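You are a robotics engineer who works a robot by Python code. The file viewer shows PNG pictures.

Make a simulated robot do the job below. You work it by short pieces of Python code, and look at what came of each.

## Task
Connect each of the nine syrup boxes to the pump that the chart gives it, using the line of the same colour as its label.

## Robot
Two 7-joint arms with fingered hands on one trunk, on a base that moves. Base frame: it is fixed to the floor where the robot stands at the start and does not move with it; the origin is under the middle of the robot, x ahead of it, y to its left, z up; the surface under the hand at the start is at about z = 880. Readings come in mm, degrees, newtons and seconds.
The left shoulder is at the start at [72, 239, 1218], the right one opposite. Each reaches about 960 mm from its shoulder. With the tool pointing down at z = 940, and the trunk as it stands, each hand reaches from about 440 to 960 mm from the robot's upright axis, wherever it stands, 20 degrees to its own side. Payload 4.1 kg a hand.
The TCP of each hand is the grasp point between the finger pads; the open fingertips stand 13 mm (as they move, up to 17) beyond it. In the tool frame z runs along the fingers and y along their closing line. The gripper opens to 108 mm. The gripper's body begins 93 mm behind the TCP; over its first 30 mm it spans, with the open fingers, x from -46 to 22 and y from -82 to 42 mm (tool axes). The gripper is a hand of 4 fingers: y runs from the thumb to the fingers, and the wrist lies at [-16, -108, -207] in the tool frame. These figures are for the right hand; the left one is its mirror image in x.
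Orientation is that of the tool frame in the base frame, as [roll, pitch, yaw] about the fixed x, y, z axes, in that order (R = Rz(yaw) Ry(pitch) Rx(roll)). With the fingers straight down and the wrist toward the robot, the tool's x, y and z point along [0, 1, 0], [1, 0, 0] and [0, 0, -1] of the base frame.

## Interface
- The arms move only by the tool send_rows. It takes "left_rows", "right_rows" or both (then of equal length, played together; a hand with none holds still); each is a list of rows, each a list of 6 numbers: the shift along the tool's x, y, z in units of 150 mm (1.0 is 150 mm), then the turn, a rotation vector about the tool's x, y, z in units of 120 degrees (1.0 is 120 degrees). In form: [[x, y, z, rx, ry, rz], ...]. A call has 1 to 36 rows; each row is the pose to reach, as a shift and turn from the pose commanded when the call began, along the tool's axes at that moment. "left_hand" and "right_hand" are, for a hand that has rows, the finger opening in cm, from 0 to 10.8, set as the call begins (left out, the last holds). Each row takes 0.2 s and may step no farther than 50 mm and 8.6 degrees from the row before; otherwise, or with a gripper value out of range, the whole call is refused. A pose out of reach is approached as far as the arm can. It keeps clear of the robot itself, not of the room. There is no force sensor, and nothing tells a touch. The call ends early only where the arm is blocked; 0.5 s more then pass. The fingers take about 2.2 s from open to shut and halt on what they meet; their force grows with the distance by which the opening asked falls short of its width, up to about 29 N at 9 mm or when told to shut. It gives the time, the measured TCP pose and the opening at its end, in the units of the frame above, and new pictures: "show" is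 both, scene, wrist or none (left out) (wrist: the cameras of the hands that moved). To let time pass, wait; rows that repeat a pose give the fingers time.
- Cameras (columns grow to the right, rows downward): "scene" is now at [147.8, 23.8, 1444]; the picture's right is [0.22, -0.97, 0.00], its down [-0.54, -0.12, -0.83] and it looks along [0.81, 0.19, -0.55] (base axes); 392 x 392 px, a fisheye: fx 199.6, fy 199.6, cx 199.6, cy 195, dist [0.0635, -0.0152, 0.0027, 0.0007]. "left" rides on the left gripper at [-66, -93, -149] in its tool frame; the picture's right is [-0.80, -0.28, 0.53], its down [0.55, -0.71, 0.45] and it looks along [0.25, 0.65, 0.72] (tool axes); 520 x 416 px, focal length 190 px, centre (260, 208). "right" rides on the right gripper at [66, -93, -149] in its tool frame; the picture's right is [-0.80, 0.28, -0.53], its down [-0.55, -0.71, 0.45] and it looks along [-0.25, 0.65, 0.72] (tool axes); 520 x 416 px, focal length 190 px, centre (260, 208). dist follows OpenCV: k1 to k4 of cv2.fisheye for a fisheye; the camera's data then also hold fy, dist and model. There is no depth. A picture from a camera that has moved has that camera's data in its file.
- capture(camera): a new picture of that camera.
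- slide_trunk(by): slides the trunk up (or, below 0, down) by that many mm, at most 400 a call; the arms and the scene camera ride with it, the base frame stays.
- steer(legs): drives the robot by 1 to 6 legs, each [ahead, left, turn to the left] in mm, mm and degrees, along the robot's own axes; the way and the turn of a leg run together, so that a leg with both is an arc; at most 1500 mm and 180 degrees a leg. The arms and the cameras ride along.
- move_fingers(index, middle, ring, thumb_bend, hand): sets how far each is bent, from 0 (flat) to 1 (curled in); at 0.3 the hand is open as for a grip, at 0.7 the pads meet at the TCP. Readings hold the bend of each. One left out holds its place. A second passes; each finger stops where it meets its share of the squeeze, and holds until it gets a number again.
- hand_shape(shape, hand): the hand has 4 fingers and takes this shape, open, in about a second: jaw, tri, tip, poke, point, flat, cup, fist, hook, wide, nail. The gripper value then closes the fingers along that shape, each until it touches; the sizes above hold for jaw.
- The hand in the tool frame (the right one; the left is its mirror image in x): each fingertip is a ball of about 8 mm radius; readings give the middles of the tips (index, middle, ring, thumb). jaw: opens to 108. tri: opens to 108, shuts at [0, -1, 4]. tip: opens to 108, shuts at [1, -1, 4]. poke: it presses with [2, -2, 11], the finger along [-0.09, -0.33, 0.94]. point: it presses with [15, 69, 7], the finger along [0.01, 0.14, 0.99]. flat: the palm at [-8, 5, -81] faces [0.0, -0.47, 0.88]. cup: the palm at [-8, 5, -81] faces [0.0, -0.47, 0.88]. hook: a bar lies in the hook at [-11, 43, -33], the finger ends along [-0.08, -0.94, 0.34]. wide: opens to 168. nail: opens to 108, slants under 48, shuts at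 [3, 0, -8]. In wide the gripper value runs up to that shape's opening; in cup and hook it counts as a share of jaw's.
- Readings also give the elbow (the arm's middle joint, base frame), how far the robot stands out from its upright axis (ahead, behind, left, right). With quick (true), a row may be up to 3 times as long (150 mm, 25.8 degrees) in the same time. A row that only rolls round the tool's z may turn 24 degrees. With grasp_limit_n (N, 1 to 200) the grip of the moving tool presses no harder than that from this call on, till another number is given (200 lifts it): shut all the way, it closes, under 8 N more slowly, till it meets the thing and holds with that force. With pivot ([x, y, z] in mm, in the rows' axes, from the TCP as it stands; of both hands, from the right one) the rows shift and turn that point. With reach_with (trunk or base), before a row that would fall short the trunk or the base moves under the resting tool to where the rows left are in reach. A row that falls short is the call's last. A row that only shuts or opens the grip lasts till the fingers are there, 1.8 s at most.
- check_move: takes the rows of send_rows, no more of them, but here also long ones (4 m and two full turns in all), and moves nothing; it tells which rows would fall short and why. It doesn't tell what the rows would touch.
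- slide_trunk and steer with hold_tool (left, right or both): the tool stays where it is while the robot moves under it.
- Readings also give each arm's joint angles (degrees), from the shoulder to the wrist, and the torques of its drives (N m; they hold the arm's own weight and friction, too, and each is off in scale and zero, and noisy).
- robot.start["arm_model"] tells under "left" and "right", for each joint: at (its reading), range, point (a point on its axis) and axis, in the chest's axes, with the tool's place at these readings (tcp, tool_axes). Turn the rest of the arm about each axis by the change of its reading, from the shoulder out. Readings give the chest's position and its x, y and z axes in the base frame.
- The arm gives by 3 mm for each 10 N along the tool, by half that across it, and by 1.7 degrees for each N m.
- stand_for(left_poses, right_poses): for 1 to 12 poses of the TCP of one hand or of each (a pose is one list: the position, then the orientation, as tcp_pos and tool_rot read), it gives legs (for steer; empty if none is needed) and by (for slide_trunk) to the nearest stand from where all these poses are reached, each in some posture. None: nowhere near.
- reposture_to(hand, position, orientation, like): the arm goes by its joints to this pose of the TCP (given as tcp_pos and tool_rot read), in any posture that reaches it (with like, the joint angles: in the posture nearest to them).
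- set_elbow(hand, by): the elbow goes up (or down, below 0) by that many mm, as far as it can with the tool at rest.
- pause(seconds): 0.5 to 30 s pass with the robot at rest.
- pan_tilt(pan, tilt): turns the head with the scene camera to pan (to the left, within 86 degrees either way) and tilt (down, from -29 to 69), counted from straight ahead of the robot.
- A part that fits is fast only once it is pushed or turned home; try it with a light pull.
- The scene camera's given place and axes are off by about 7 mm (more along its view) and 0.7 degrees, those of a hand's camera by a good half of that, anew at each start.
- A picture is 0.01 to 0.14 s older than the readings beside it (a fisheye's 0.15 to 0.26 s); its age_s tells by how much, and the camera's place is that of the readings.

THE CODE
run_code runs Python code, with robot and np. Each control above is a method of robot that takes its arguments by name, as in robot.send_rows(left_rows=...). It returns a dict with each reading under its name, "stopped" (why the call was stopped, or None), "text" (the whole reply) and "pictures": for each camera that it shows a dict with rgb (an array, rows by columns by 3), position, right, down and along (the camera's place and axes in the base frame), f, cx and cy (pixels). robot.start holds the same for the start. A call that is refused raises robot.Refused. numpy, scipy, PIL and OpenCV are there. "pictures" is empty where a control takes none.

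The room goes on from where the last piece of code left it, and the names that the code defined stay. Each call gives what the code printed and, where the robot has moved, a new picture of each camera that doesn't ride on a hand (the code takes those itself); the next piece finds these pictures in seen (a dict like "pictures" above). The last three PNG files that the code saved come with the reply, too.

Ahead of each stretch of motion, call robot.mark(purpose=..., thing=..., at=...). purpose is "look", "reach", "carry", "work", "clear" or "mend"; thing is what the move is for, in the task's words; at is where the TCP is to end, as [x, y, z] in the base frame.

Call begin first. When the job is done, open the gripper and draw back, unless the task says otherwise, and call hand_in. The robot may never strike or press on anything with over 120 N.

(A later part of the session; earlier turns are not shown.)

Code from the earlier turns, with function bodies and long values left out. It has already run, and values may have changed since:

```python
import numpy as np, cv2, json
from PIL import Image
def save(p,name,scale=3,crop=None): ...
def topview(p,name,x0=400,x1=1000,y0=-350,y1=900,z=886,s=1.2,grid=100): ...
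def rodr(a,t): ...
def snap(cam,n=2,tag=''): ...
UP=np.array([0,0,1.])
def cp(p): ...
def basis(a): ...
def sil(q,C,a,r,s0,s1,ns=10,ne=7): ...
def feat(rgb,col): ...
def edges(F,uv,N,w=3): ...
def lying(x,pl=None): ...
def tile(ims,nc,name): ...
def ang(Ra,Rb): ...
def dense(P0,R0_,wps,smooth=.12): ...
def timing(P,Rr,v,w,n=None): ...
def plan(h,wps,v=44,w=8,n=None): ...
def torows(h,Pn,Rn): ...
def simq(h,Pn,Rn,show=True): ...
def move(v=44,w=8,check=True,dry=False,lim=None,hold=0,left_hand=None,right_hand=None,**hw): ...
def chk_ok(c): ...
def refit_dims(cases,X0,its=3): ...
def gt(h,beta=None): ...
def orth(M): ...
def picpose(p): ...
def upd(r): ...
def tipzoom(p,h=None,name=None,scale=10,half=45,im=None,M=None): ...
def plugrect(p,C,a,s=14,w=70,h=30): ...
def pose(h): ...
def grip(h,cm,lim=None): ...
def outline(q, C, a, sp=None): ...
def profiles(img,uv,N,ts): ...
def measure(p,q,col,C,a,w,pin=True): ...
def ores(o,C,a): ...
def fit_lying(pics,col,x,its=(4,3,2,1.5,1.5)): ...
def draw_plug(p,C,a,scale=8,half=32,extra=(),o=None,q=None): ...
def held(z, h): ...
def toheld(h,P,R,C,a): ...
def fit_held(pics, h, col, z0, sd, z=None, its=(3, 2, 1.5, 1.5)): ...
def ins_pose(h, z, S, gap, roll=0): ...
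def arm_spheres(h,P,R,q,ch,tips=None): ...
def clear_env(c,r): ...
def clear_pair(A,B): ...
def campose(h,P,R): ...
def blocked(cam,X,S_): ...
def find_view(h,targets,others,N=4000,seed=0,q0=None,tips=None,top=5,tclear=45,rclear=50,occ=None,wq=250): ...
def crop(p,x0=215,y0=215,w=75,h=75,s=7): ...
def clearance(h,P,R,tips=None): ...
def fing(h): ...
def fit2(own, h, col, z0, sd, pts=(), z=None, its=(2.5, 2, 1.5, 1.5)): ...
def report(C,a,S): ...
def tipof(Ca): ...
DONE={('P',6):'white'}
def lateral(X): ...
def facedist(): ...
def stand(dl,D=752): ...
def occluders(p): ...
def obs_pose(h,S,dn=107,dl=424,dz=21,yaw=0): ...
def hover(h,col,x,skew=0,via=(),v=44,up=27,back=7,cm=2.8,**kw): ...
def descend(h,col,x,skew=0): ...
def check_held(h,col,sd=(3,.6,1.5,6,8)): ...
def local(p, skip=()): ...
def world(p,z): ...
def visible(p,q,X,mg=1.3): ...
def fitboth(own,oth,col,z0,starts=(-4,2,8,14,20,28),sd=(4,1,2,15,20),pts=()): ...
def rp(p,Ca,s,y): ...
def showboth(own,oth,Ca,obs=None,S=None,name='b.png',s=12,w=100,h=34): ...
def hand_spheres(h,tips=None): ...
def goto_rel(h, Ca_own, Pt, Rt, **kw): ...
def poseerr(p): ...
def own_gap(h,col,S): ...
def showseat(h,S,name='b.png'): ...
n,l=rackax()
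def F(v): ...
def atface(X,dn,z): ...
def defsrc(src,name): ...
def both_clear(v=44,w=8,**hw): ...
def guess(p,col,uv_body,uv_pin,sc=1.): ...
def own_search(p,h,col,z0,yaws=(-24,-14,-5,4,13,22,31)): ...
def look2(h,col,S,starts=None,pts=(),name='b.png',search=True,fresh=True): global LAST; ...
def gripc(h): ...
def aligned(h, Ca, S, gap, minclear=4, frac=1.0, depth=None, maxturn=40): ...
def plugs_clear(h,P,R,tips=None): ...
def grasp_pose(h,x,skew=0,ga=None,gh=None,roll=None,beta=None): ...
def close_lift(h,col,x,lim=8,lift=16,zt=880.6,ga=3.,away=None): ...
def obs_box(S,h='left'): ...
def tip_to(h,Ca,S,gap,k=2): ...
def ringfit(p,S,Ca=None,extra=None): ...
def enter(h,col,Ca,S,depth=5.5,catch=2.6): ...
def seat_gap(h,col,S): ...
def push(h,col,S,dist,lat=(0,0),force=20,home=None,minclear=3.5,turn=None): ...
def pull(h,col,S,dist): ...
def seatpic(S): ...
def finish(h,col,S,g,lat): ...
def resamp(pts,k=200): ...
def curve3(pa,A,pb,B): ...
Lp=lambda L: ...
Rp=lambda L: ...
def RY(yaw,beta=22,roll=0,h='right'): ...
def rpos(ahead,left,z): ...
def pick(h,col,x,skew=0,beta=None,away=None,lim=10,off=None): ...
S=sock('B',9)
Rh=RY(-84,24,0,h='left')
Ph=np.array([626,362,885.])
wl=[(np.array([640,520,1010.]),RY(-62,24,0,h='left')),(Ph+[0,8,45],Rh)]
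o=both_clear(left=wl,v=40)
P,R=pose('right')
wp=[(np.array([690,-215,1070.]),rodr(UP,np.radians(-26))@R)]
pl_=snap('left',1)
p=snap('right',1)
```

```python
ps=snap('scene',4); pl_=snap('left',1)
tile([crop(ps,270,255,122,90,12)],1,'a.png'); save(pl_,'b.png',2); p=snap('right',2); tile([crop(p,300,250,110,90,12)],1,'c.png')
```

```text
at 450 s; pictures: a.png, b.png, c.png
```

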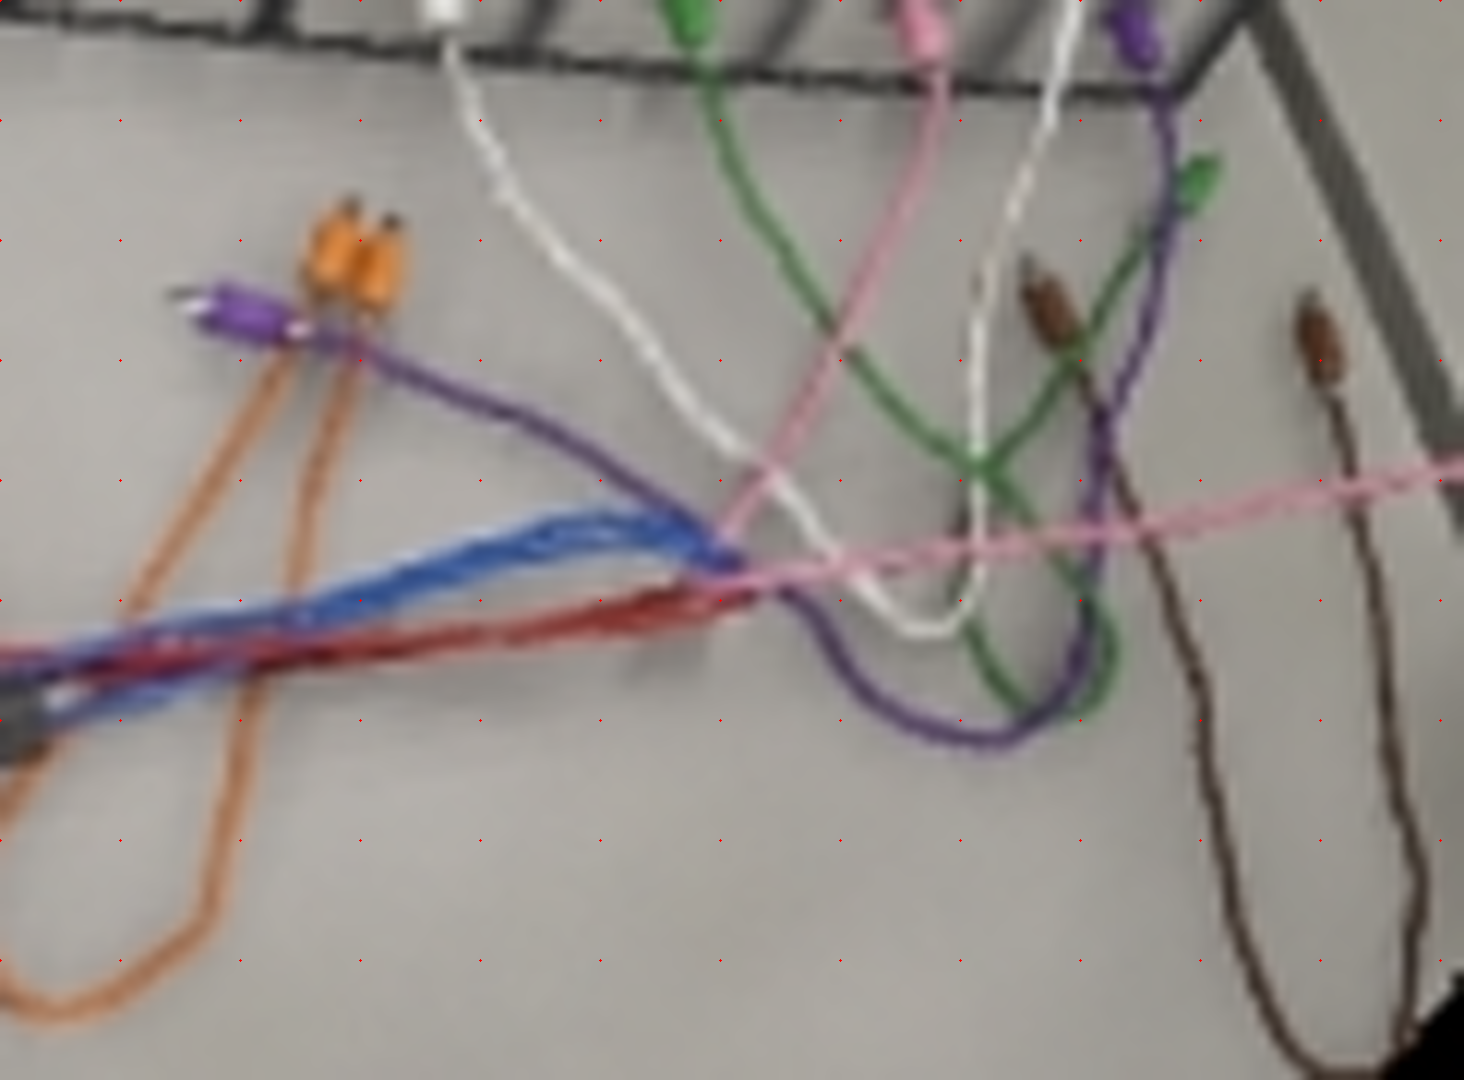

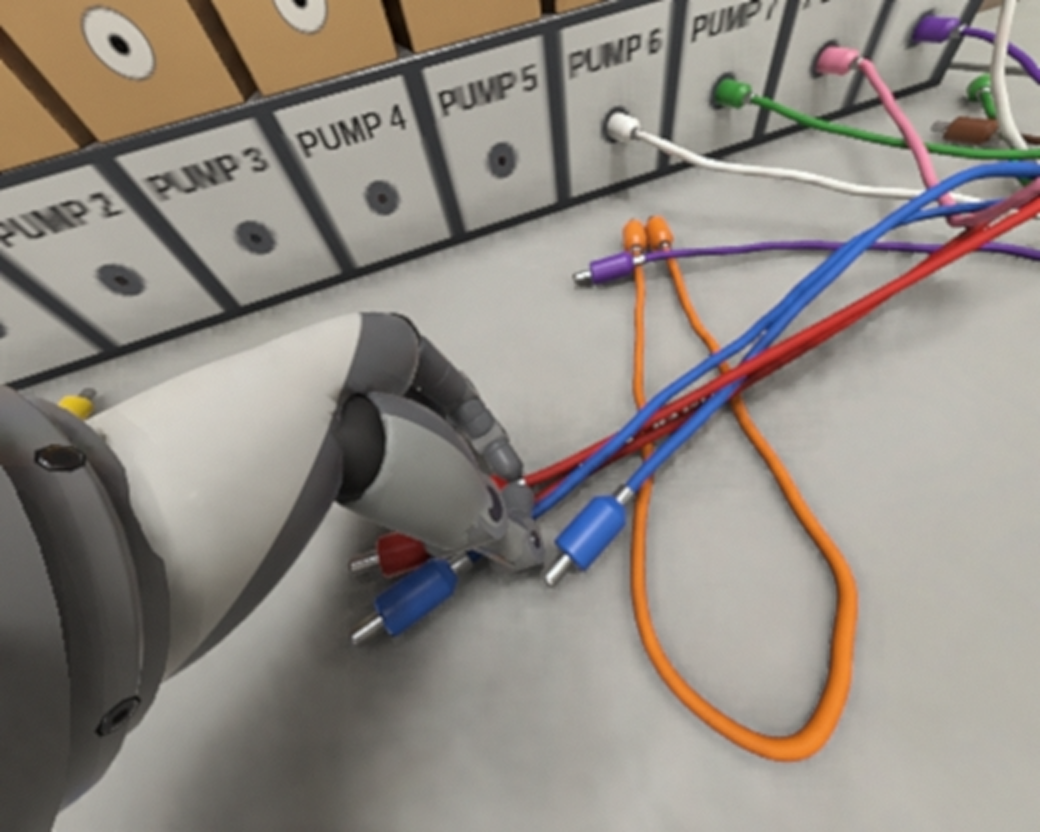

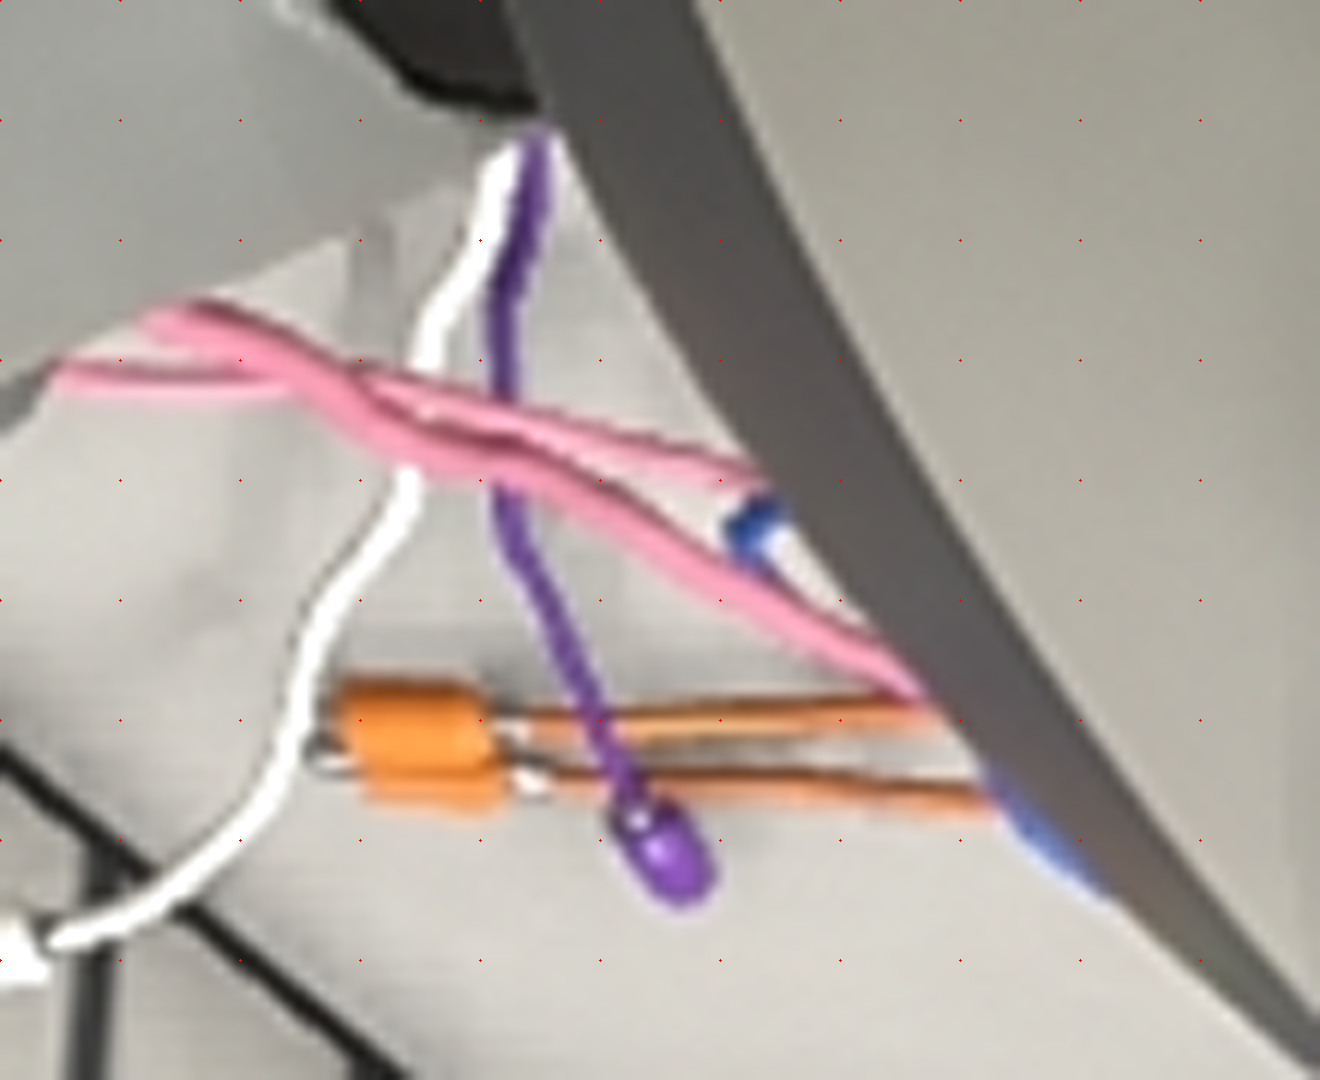

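```python
robot.mark(purpose='reach',thing='blue line, to pull it out of the weave',at=[600,386,882])
P,R=pose('right'); Pl,Rl_=pose('left'); Rh=RY(-66,24,0,h='left')
move(right=[(P+[0,45,-8],R),(P+[0,55,-10],R)],left=[(Pl+[0,0,3],Rl_),(Pl+[-14,22,38],Rh)],v=12,left_hand=1.8)
pl_=snap('left',2); save(pl_,'b.png',2); print(fing('left'),fing('right')); topview(cp(pl_),'a.png',x0=530,x1=720,y0=230,y1=480,z=885,s=4,grid=50)
```

```text
right at [ 691.15 -159.91 1058.81] off [-1.47  0.27  0.23] 0.4 deg open 11.5 q [ -6  34  30 103  50 -69 152] elbow z 1113.6
left at [612.16 384.29 924.5 ] off [-0.57  2.85 -1.41] 0.3 deg open 17.6 q [ 17   4 -61  93 -20 -72  95] elbow z 1059.8
t 451.6 open 17.6 idx [-1.8, 16.2, -6.6] th [-0.2, -17.0, -9.4] mid z -51.1 t 451.6 open 11.5 idx [2.3, 14.8, -7.4] th [0.9, -14.6, -9.1] mid z -62.1
at 452 s; pictures: scene, b.png, a.png
```

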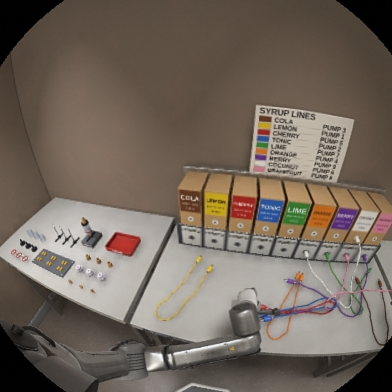

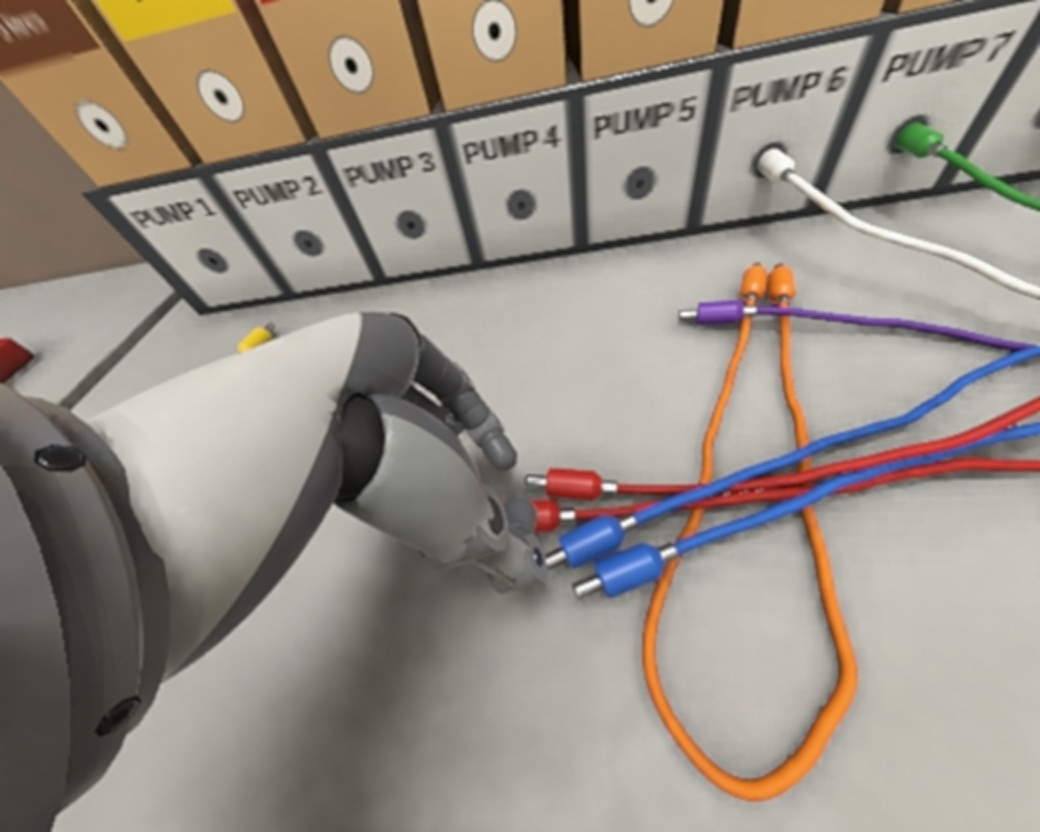

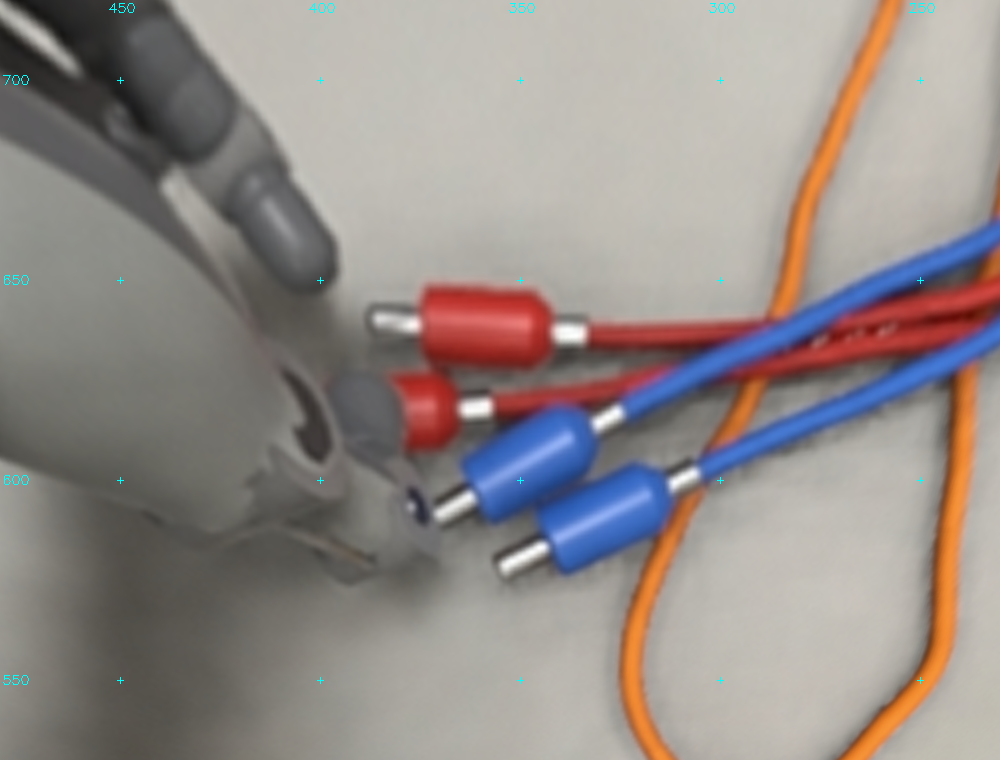

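```python
p_prev=pl_
X=np.array([616,274,888.5]); Rh=RY(-70,22,0,h='left'); Ph=X-Rh@gripc('left')-Rh[:,1]*3; Ph[2]=882
move(left=[(Ph+UP*27,Rh)],v=26,left_hand=1.4)
pl_=snap('left',2); print(fing('left'))
a1=topview(cp(p_prev),None,x0=570,x1=690,y0=210,y1=350,z=888,s=5,grid=20); a2=topview(cp(pl_),None,x0=570,x1=690,y0=210,y1=350,z=888,s=5,grid=20); tile([a1,a2],2,'a.png'); save(pl_,'b.png',2)
```

```text
left at [613.84 269.72 910.  ] off [ 0.28 -2.19  1.  ] 0.3 deg open 13.2 q [ 30  -4 -74  77 -13 -73 108] elbow z 1096.2
t 453.4 open 13.2 idx [-2.2, 15.2, -7.2] th [-0.9, -14.4, -9.8] mid z -51.1
at 454 s; pictures: scene, a.png, b.png
```

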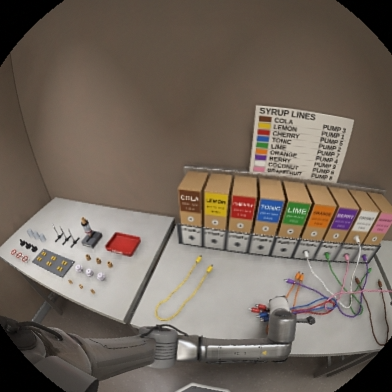

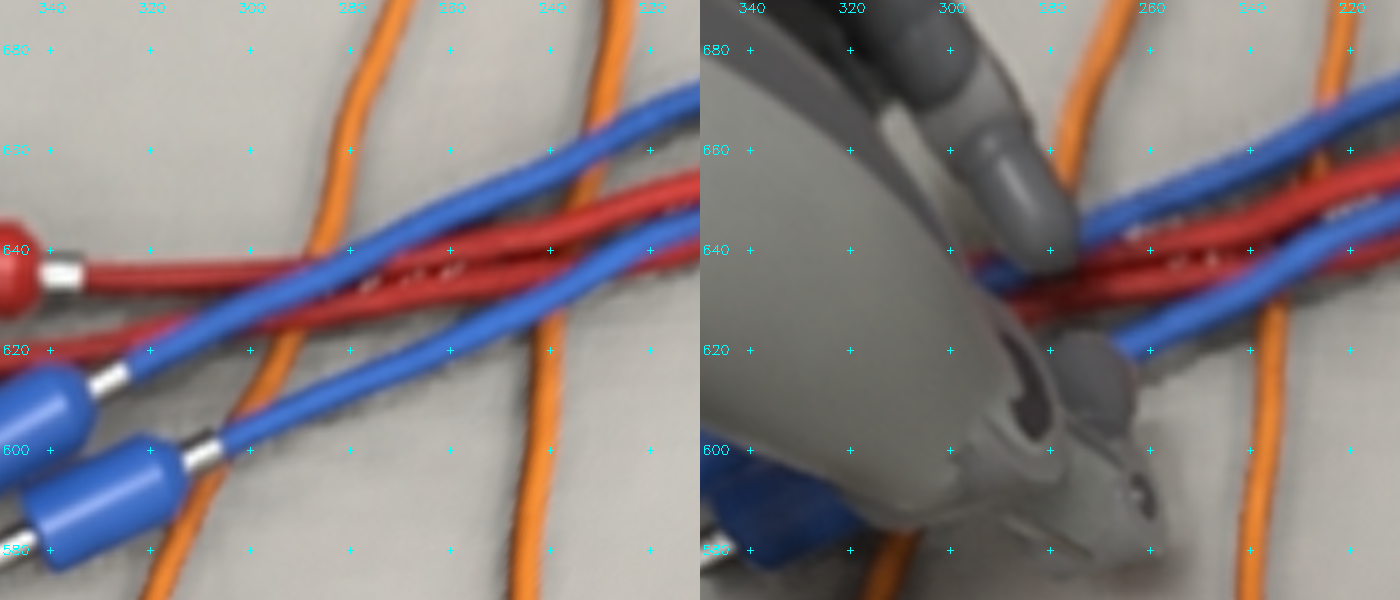

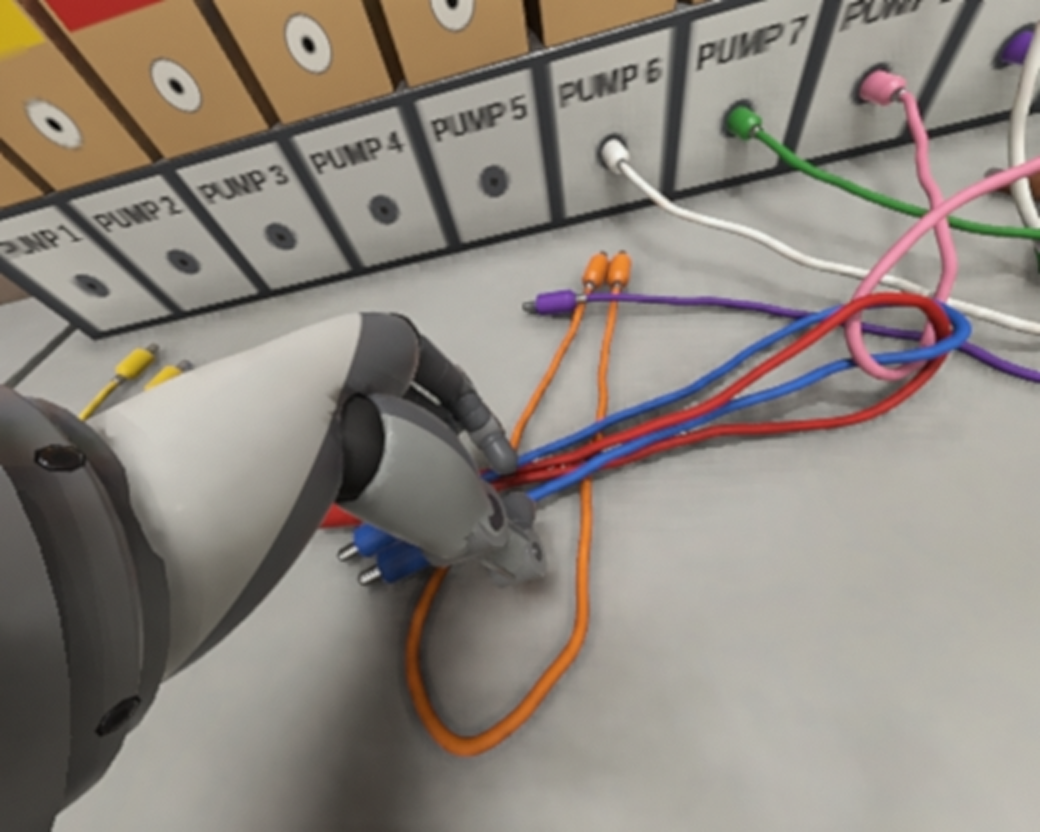

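```python
import inspect
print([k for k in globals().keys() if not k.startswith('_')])
print(DONE)
for n_ in ['move','snap','topview','pose','grip','RY','st','upd']:
    try:
        print(defsrc(n_) if callable(globals().get('defsrc')) else '')
    except Exception as e:
        print(n_, 'ERR', e)
```

```text
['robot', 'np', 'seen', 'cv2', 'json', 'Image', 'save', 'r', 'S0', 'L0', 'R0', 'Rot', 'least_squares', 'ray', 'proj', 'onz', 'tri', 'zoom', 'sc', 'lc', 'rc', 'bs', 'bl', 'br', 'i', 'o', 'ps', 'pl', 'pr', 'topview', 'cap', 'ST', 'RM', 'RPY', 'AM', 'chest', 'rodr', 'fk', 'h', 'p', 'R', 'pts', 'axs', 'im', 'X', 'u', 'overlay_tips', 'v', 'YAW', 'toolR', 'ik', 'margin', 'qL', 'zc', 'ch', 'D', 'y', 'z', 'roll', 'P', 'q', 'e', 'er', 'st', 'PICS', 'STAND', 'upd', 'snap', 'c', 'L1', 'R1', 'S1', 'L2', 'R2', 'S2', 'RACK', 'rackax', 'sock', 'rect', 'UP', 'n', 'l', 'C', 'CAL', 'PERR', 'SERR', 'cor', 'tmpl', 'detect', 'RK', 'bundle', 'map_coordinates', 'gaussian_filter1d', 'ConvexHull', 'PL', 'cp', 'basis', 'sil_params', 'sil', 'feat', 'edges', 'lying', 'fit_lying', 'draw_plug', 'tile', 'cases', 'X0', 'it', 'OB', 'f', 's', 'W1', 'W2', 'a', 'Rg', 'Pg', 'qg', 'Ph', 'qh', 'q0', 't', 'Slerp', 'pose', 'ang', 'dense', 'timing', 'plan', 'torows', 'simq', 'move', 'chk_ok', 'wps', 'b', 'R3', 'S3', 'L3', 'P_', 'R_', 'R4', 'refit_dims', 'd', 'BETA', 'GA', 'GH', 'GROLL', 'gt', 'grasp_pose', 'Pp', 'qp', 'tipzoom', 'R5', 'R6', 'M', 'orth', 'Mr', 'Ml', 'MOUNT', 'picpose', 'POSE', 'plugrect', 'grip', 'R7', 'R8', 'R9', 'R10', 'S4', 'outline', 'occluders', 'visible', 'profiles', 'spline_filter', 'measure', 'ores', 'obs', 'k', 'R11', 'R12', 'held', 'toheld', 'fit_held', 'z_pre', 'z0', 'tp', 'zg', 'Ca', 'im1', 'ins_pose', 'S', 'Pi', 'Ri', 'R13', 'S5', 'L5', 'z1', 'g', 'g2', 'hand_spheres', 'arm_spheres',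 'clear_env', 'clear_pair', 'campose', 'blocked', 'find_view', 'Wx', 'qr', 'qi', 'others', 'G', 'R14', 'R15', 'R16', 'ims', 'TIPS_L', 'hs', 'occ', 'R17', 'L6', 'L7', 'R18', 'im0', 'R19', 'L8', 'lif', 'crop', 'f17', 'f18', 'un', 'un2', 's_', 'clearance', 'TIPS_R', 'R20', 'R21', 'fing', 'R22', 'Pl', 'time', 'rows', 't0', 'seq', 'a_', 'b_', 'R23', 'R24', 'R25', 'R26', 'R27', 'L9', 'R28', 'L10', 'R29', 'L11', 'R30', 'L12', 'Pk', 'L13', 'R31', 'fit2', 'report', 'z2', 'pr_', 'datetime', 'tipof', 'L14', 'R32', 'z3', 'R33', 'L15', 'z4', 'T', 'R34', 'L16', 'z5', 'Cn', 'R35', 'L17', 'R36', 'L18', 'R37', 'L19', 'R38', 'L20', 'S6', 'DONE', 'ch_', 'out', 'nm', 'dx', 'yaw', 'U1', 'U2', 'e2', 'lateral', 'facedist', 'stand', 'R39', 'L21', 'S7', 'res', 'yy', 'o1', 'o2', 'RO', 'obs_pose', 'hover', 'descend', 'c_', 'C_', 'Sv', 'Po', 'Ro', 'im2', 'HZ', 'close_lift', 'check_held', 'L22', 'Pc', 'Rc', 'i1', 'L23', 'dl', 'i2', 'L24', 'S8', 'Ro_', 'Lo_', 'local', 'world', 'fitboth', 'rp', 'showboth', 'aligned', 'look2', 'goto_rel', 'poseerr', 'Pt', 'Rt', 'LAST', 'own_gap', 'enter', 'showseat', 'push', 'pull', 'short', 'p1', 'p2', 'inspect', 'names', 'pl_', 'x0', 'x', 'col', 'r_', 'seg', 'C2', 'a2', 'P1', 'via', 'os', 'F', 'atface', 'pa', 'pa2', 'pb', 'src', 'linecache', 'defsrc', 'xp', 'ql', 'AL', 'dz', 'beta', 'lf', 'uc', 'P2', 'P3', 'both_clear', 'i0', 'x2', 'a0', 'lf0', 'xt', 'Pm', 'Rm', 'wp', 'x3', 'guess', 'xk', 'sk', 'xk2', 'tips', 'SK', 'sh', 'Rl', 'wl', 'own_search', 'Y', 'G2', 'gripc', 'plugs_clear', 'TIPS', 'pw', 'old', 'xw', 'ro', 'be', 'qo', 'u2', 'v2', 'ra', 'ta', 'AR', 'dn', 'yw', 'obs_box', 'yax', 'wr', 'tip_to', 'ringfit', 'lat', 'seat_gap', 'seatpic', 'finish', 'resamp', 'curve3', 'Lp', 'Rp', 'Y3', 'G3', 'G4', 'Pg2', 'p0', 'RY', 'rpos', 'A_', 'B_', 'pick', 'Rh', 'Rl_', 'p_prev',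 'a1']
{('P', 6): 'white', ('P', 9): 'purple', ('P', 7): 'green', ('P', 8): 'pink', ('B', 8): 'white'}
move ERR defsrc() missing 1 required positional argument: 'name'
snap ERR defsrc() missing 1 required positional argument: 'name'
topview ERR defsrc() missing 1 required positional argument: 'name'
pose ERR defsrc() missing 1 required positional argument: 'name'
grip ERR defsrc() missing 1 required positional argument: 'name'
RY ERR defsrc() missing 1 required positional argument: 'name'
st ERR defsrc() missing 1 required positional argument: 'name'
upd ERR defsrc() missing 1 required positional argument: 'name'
at 454 s; pictures: none, as the robot has not moved
```

```python
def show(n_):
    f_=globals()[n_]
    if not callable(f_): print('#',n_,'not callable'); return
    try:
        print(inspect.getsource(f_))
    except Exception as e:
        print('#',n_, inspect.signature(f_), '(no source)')
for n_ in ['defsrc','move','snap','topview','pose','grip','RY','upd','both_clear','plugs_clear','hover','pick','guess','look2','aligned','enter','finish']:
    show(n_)
```

```text
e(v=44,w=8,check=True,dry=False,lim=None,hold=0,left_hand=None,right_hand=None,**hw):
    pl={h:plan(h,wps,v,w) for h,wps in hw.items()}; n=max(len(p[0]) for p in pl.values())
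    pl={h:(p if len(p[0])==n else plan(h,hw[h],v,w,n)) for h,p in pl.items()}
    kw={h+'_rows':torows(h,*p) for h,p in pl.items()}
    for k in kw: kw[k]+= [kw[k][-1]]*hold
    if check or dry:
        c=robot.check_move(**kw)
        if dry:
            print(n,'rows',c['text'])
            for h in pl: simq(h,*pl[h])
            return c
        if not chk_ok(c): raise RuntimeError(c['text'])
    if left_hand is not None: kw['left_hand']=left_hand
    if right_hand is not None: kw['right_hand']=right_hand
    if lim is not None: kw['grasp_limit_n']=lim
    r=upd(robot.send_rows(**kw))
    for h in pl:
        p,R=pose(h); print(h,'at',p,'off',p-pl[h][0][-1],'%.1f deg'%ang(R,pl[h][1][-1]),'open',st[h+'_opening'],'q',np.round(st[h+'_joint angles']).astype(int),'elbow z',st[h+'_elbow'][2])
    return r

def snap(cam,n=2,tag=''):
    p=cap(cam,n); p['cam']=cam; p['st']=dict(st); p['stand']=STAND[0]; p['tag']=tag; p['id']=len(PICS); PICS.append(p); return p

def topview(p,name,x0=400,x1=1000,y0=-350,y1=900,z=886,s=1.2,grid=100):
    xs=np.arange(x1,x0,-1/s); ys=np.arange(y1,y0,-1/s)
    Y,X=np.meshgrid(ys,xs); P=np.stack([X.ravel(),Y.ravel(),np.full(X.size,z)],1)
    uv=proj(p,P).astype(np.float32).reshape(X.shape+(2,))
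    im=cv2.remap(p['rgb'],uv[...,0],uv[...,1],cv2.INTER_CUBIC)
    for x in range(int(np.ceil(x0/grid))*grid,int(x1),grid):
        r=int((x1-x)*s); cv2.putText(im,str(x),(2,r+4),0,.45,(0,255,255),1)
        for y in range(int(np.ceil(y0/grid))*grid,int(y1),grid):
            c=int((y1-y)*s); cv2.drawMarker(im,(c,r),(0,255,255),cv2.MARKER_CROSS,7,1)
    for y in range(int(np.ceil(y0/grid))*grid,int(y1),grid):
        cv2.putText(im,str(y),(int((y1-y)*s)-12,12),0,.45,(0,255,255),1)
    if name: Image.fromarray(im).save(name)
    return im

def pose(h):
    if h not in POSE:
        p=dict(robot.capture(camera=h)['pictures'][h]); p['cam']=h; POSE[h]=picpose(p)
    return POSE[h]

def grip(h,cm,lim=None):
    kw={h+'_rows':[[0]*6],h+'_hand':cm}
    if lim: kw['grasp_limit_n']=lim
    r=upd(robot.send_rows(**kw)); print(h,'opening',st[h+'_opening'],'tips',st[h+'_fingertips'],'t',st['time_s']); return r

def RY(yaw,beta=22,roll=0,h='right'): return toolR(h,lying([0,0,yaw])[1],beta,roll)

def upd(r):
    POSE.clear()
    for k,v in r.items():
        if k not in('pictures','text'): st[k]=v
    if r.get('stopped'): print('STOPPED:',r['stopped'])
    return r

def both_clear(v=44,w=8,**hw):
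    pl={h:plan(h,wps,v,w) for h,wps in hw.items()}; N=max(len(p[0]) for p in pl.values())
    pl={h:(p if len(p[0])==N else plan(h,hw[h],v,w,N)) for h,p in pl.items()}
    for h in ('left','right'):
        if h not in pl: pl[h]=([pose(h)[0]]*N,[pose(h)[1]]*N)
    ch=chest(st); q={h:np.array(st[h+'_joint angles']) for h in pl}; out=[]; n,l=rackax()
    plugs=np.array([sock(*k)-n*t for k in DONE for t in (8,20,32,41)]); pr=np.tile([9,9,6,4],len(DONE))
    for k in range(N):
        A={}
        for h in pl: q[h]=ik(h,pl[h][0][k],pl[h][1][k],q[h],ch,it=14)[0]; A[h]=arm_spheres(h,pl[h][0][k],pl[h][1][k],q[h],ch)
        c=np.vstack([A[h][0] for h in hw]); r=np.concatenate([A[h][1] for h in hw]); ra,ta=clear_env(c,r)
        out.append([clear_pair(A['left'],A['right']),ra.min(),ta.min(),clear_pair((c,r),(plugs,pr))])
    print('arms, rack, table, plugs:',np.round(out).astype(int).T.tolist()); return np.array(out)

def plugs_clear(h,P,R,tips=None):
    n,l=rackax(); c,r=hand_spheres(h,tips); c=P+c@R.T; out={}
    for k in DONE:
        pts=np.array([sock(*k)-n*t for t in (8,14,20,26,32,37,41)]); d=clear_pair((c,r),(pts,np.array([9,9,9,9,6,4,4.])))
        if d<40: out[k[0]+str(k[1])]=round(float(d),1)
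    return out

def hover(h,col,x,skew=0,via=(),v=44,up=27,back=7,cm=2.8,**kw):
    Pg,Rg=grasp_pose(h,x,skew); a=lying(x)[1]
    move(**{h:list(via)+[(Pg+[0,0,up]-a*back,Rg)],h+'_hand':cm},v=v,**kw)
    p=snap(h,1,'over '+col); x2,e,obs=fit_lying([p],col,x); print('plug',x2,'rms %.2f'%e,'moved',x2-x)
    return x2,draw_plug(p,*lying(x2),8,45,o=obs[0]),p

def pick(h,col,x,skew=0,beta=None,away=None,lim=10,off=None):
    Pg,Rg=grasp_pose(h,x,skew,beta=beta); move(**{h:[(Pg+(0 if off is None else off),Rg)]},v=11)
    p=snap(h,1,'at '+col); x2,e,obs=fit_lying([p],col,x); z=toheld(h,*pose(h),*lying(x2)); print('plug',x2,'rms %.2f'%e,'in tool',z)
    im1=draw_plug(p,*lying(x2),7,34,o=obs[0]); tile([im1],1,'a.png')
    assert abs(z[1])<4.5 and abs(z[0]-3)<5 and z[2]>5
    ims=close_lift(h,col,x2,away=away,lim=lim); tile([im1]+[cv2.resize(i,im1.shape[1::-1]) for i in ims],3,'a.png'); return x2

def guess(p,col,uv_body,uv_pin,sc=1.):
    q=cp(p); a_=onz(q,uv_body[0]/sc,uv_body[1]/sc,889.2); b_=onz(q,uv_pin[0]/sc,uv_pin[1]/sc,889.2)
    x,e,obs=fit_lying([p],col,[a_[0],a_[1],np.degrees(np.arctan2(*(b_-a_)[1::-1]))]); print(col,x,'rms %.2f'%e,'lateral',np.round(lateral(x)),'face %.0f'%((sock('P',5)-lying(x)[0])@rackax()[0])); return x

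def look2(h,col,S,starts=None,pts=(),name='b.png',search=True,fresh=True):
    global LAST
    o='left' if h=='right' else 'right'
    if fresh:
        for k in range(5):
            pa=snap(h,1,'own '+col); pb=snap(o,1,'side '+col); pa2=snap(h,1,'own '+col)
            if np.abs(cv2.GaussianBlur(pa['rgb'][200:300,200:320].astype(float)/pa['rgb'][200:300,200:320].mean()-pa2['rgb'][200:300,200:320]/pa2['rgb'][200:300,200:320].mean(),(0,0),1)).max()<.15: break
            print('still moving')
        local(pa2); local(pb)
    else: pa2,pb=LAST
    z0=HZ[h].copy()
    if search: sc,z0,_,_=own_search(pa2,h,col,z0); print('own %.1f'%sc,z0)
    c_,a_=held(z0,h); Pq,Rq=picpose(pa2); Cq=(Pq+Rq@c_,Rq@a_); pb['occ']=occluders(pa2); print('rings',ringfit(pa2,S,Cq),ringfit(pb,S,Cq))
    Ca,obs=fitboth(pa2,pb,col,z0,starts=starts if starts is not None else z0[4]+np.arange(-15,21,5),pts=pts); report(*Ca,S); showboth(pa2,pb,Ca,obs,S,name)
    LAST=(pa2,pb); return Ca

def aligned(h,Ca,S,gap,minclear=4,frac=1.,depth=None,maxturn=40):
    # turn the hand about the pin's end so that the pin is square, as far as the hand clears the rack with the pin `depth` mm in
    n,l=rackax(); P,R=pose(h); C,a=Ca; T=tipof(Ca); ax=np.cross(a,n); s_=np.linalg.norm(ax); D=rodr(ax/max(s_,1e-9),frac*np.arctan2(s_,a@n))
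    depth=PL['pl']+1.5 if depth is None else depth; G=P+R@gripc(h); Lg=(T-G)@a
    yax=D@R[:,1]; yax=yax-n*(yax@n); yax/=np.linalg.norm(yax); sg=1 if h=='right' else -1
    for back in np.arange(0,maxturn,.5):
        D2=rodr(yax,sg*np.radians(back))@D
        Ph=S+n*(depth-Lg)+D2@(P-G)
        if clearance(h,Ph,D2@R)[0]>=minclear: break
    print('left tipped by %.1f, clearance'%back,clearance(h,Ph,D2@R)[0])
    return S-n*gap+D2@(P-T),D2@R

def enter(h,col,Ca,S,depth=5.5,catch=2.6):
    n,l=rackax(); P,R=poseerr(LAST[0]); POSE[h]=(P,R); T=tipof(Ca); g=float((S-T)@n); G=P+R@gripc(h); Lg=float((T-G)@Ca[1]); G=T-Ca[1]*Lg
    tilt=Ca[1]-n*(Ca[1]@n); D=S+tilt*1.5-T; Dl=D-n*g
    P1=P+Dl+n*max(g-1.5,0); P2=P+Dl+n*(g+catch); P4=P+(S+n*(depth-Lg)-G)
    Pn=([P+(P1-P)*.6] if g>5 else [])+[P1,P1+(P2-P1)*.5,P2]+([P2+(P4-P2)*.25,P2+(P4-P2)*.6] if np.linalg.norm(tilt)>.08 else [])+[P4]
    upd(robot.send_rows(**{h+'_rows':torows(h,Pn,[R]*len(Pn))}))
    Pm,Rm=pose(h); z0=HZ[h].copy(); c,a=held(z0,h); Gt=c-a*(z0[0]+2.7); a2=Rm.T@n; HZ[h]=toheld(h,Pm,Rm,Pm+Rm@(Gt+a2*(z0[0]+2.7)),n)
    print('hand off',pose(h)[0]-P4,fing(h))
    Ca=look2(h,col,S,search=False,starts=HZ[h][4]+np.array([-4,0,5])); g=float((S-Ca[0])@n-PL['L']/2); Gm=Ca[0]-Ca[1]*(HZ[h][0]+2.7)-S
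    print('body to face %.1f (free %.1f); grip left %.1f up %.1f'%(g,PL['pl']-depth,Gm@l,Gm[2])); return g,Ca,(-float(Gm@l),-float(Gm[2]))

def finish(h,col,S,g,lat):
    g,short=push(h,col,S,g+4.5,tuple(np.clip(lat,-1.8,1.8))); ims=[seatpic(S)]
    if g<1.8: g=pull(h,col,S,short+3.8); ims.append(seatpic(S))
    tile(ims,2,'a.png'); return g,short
at 454 s; pictures: none, as the robot has not moved
```

```python
pl=snap('left',1); pr=snap('right',1); ps=snap('scene',2)
print(Ph, pose('left')[0], pose('right')[0])
a=cv2.resize(pl['rgb'],None,fx=2,fy=2,interpolation=cv2.INTER_CUBIC); b=cv2.resize(pr['rgb'],None,fx=2,fy=2,interpolation=cv2.INTER_CUBIC)
Image.fromarray(a).save('a.png'); Image.fromarray(b).save('b.png')
Image.fromarray(cv2.resize(ps['rgb'],None,fx=3,fy=3,interpolation=cv2.INTER_CUBIC)).save('c.png')
```

```text
[613.57 271.91 882.  ] [613.84 269.72 910.  ] [ 691.03 -160.38 1058.5 ]
at 454 s; pictures: a.png, b.png, c.png
```

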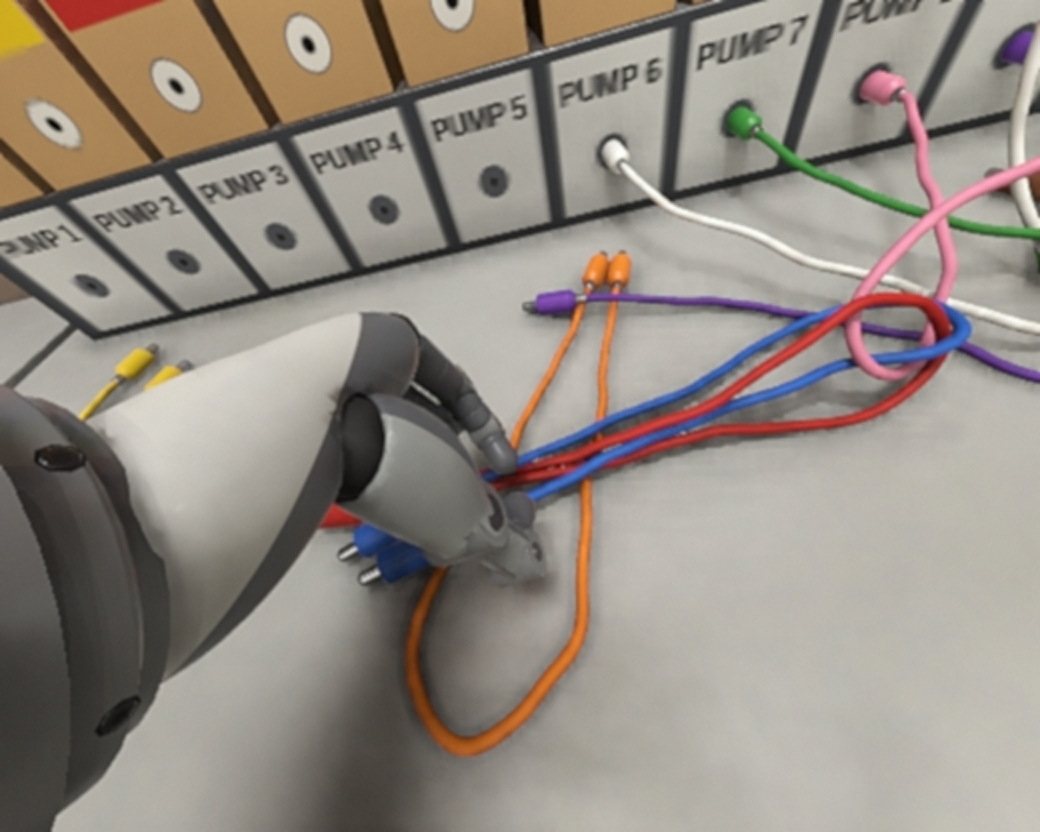

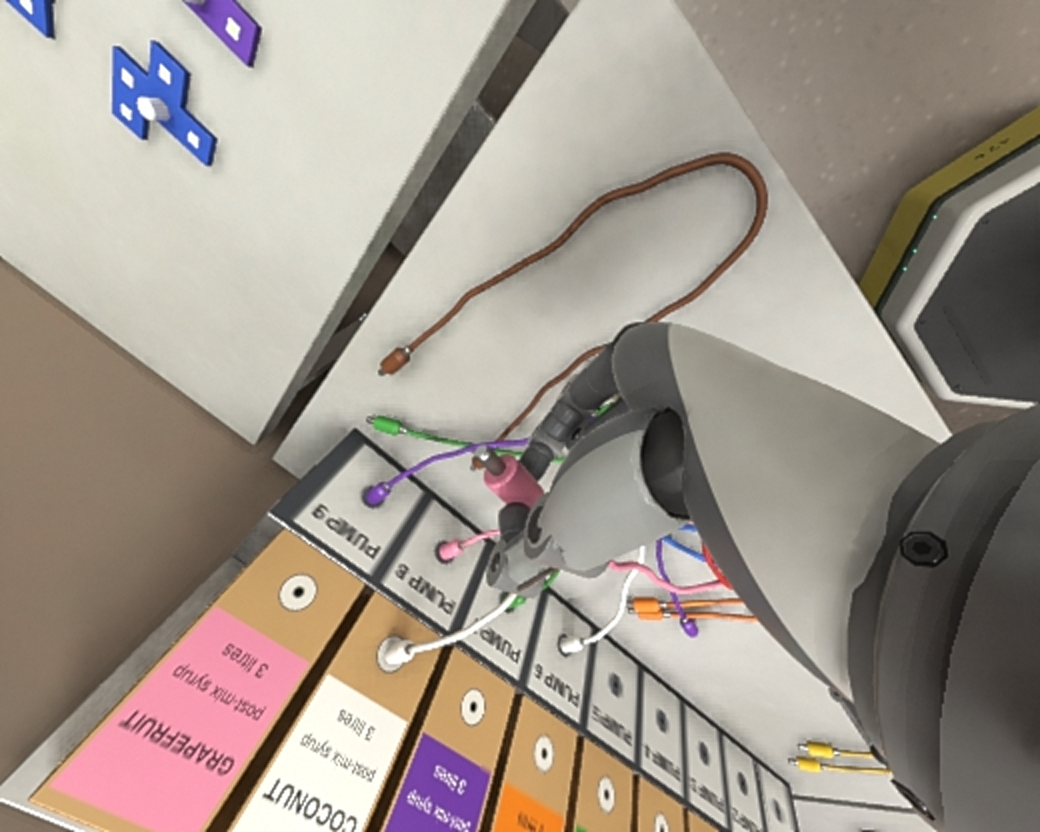

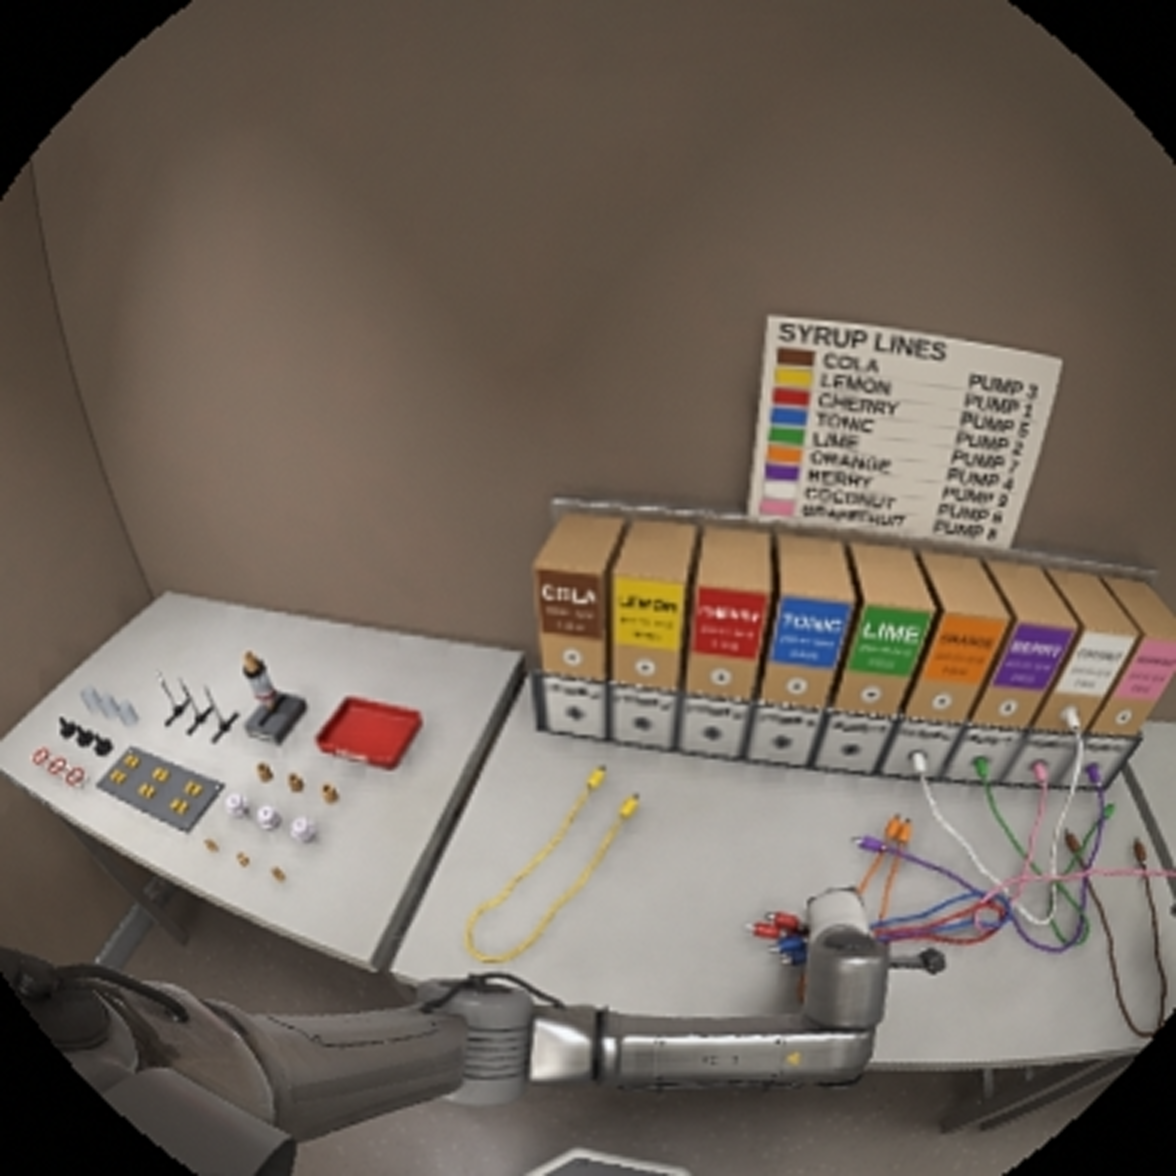

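```python
i0=crop(pl,395,130,110,90,9)
robot.mark(purpose='mend',thing='blue line (caught in the pink one)',at=F(Ph))
move(left=[(Ph,Rh)],v=12)
pl2=snap('left',1)
tile([i0,crop(pl2,205,200,110,90,9)],2,'a.png')
print(fing('left'))
```

```text
left at [614.94 272.66 887.01] off [1.37 0.74 5.01] 0.3 deg open 14.0 q [ 34  -3 -80  74 -10 -70 116] elbow z 1107.7
t 455.1 open 14.0 idx [-2.6, 11.9, -9.2] th [-0.9, -14.4, -9.8] mid z -51.1
at 455 s; pictures: scene, a.png
```

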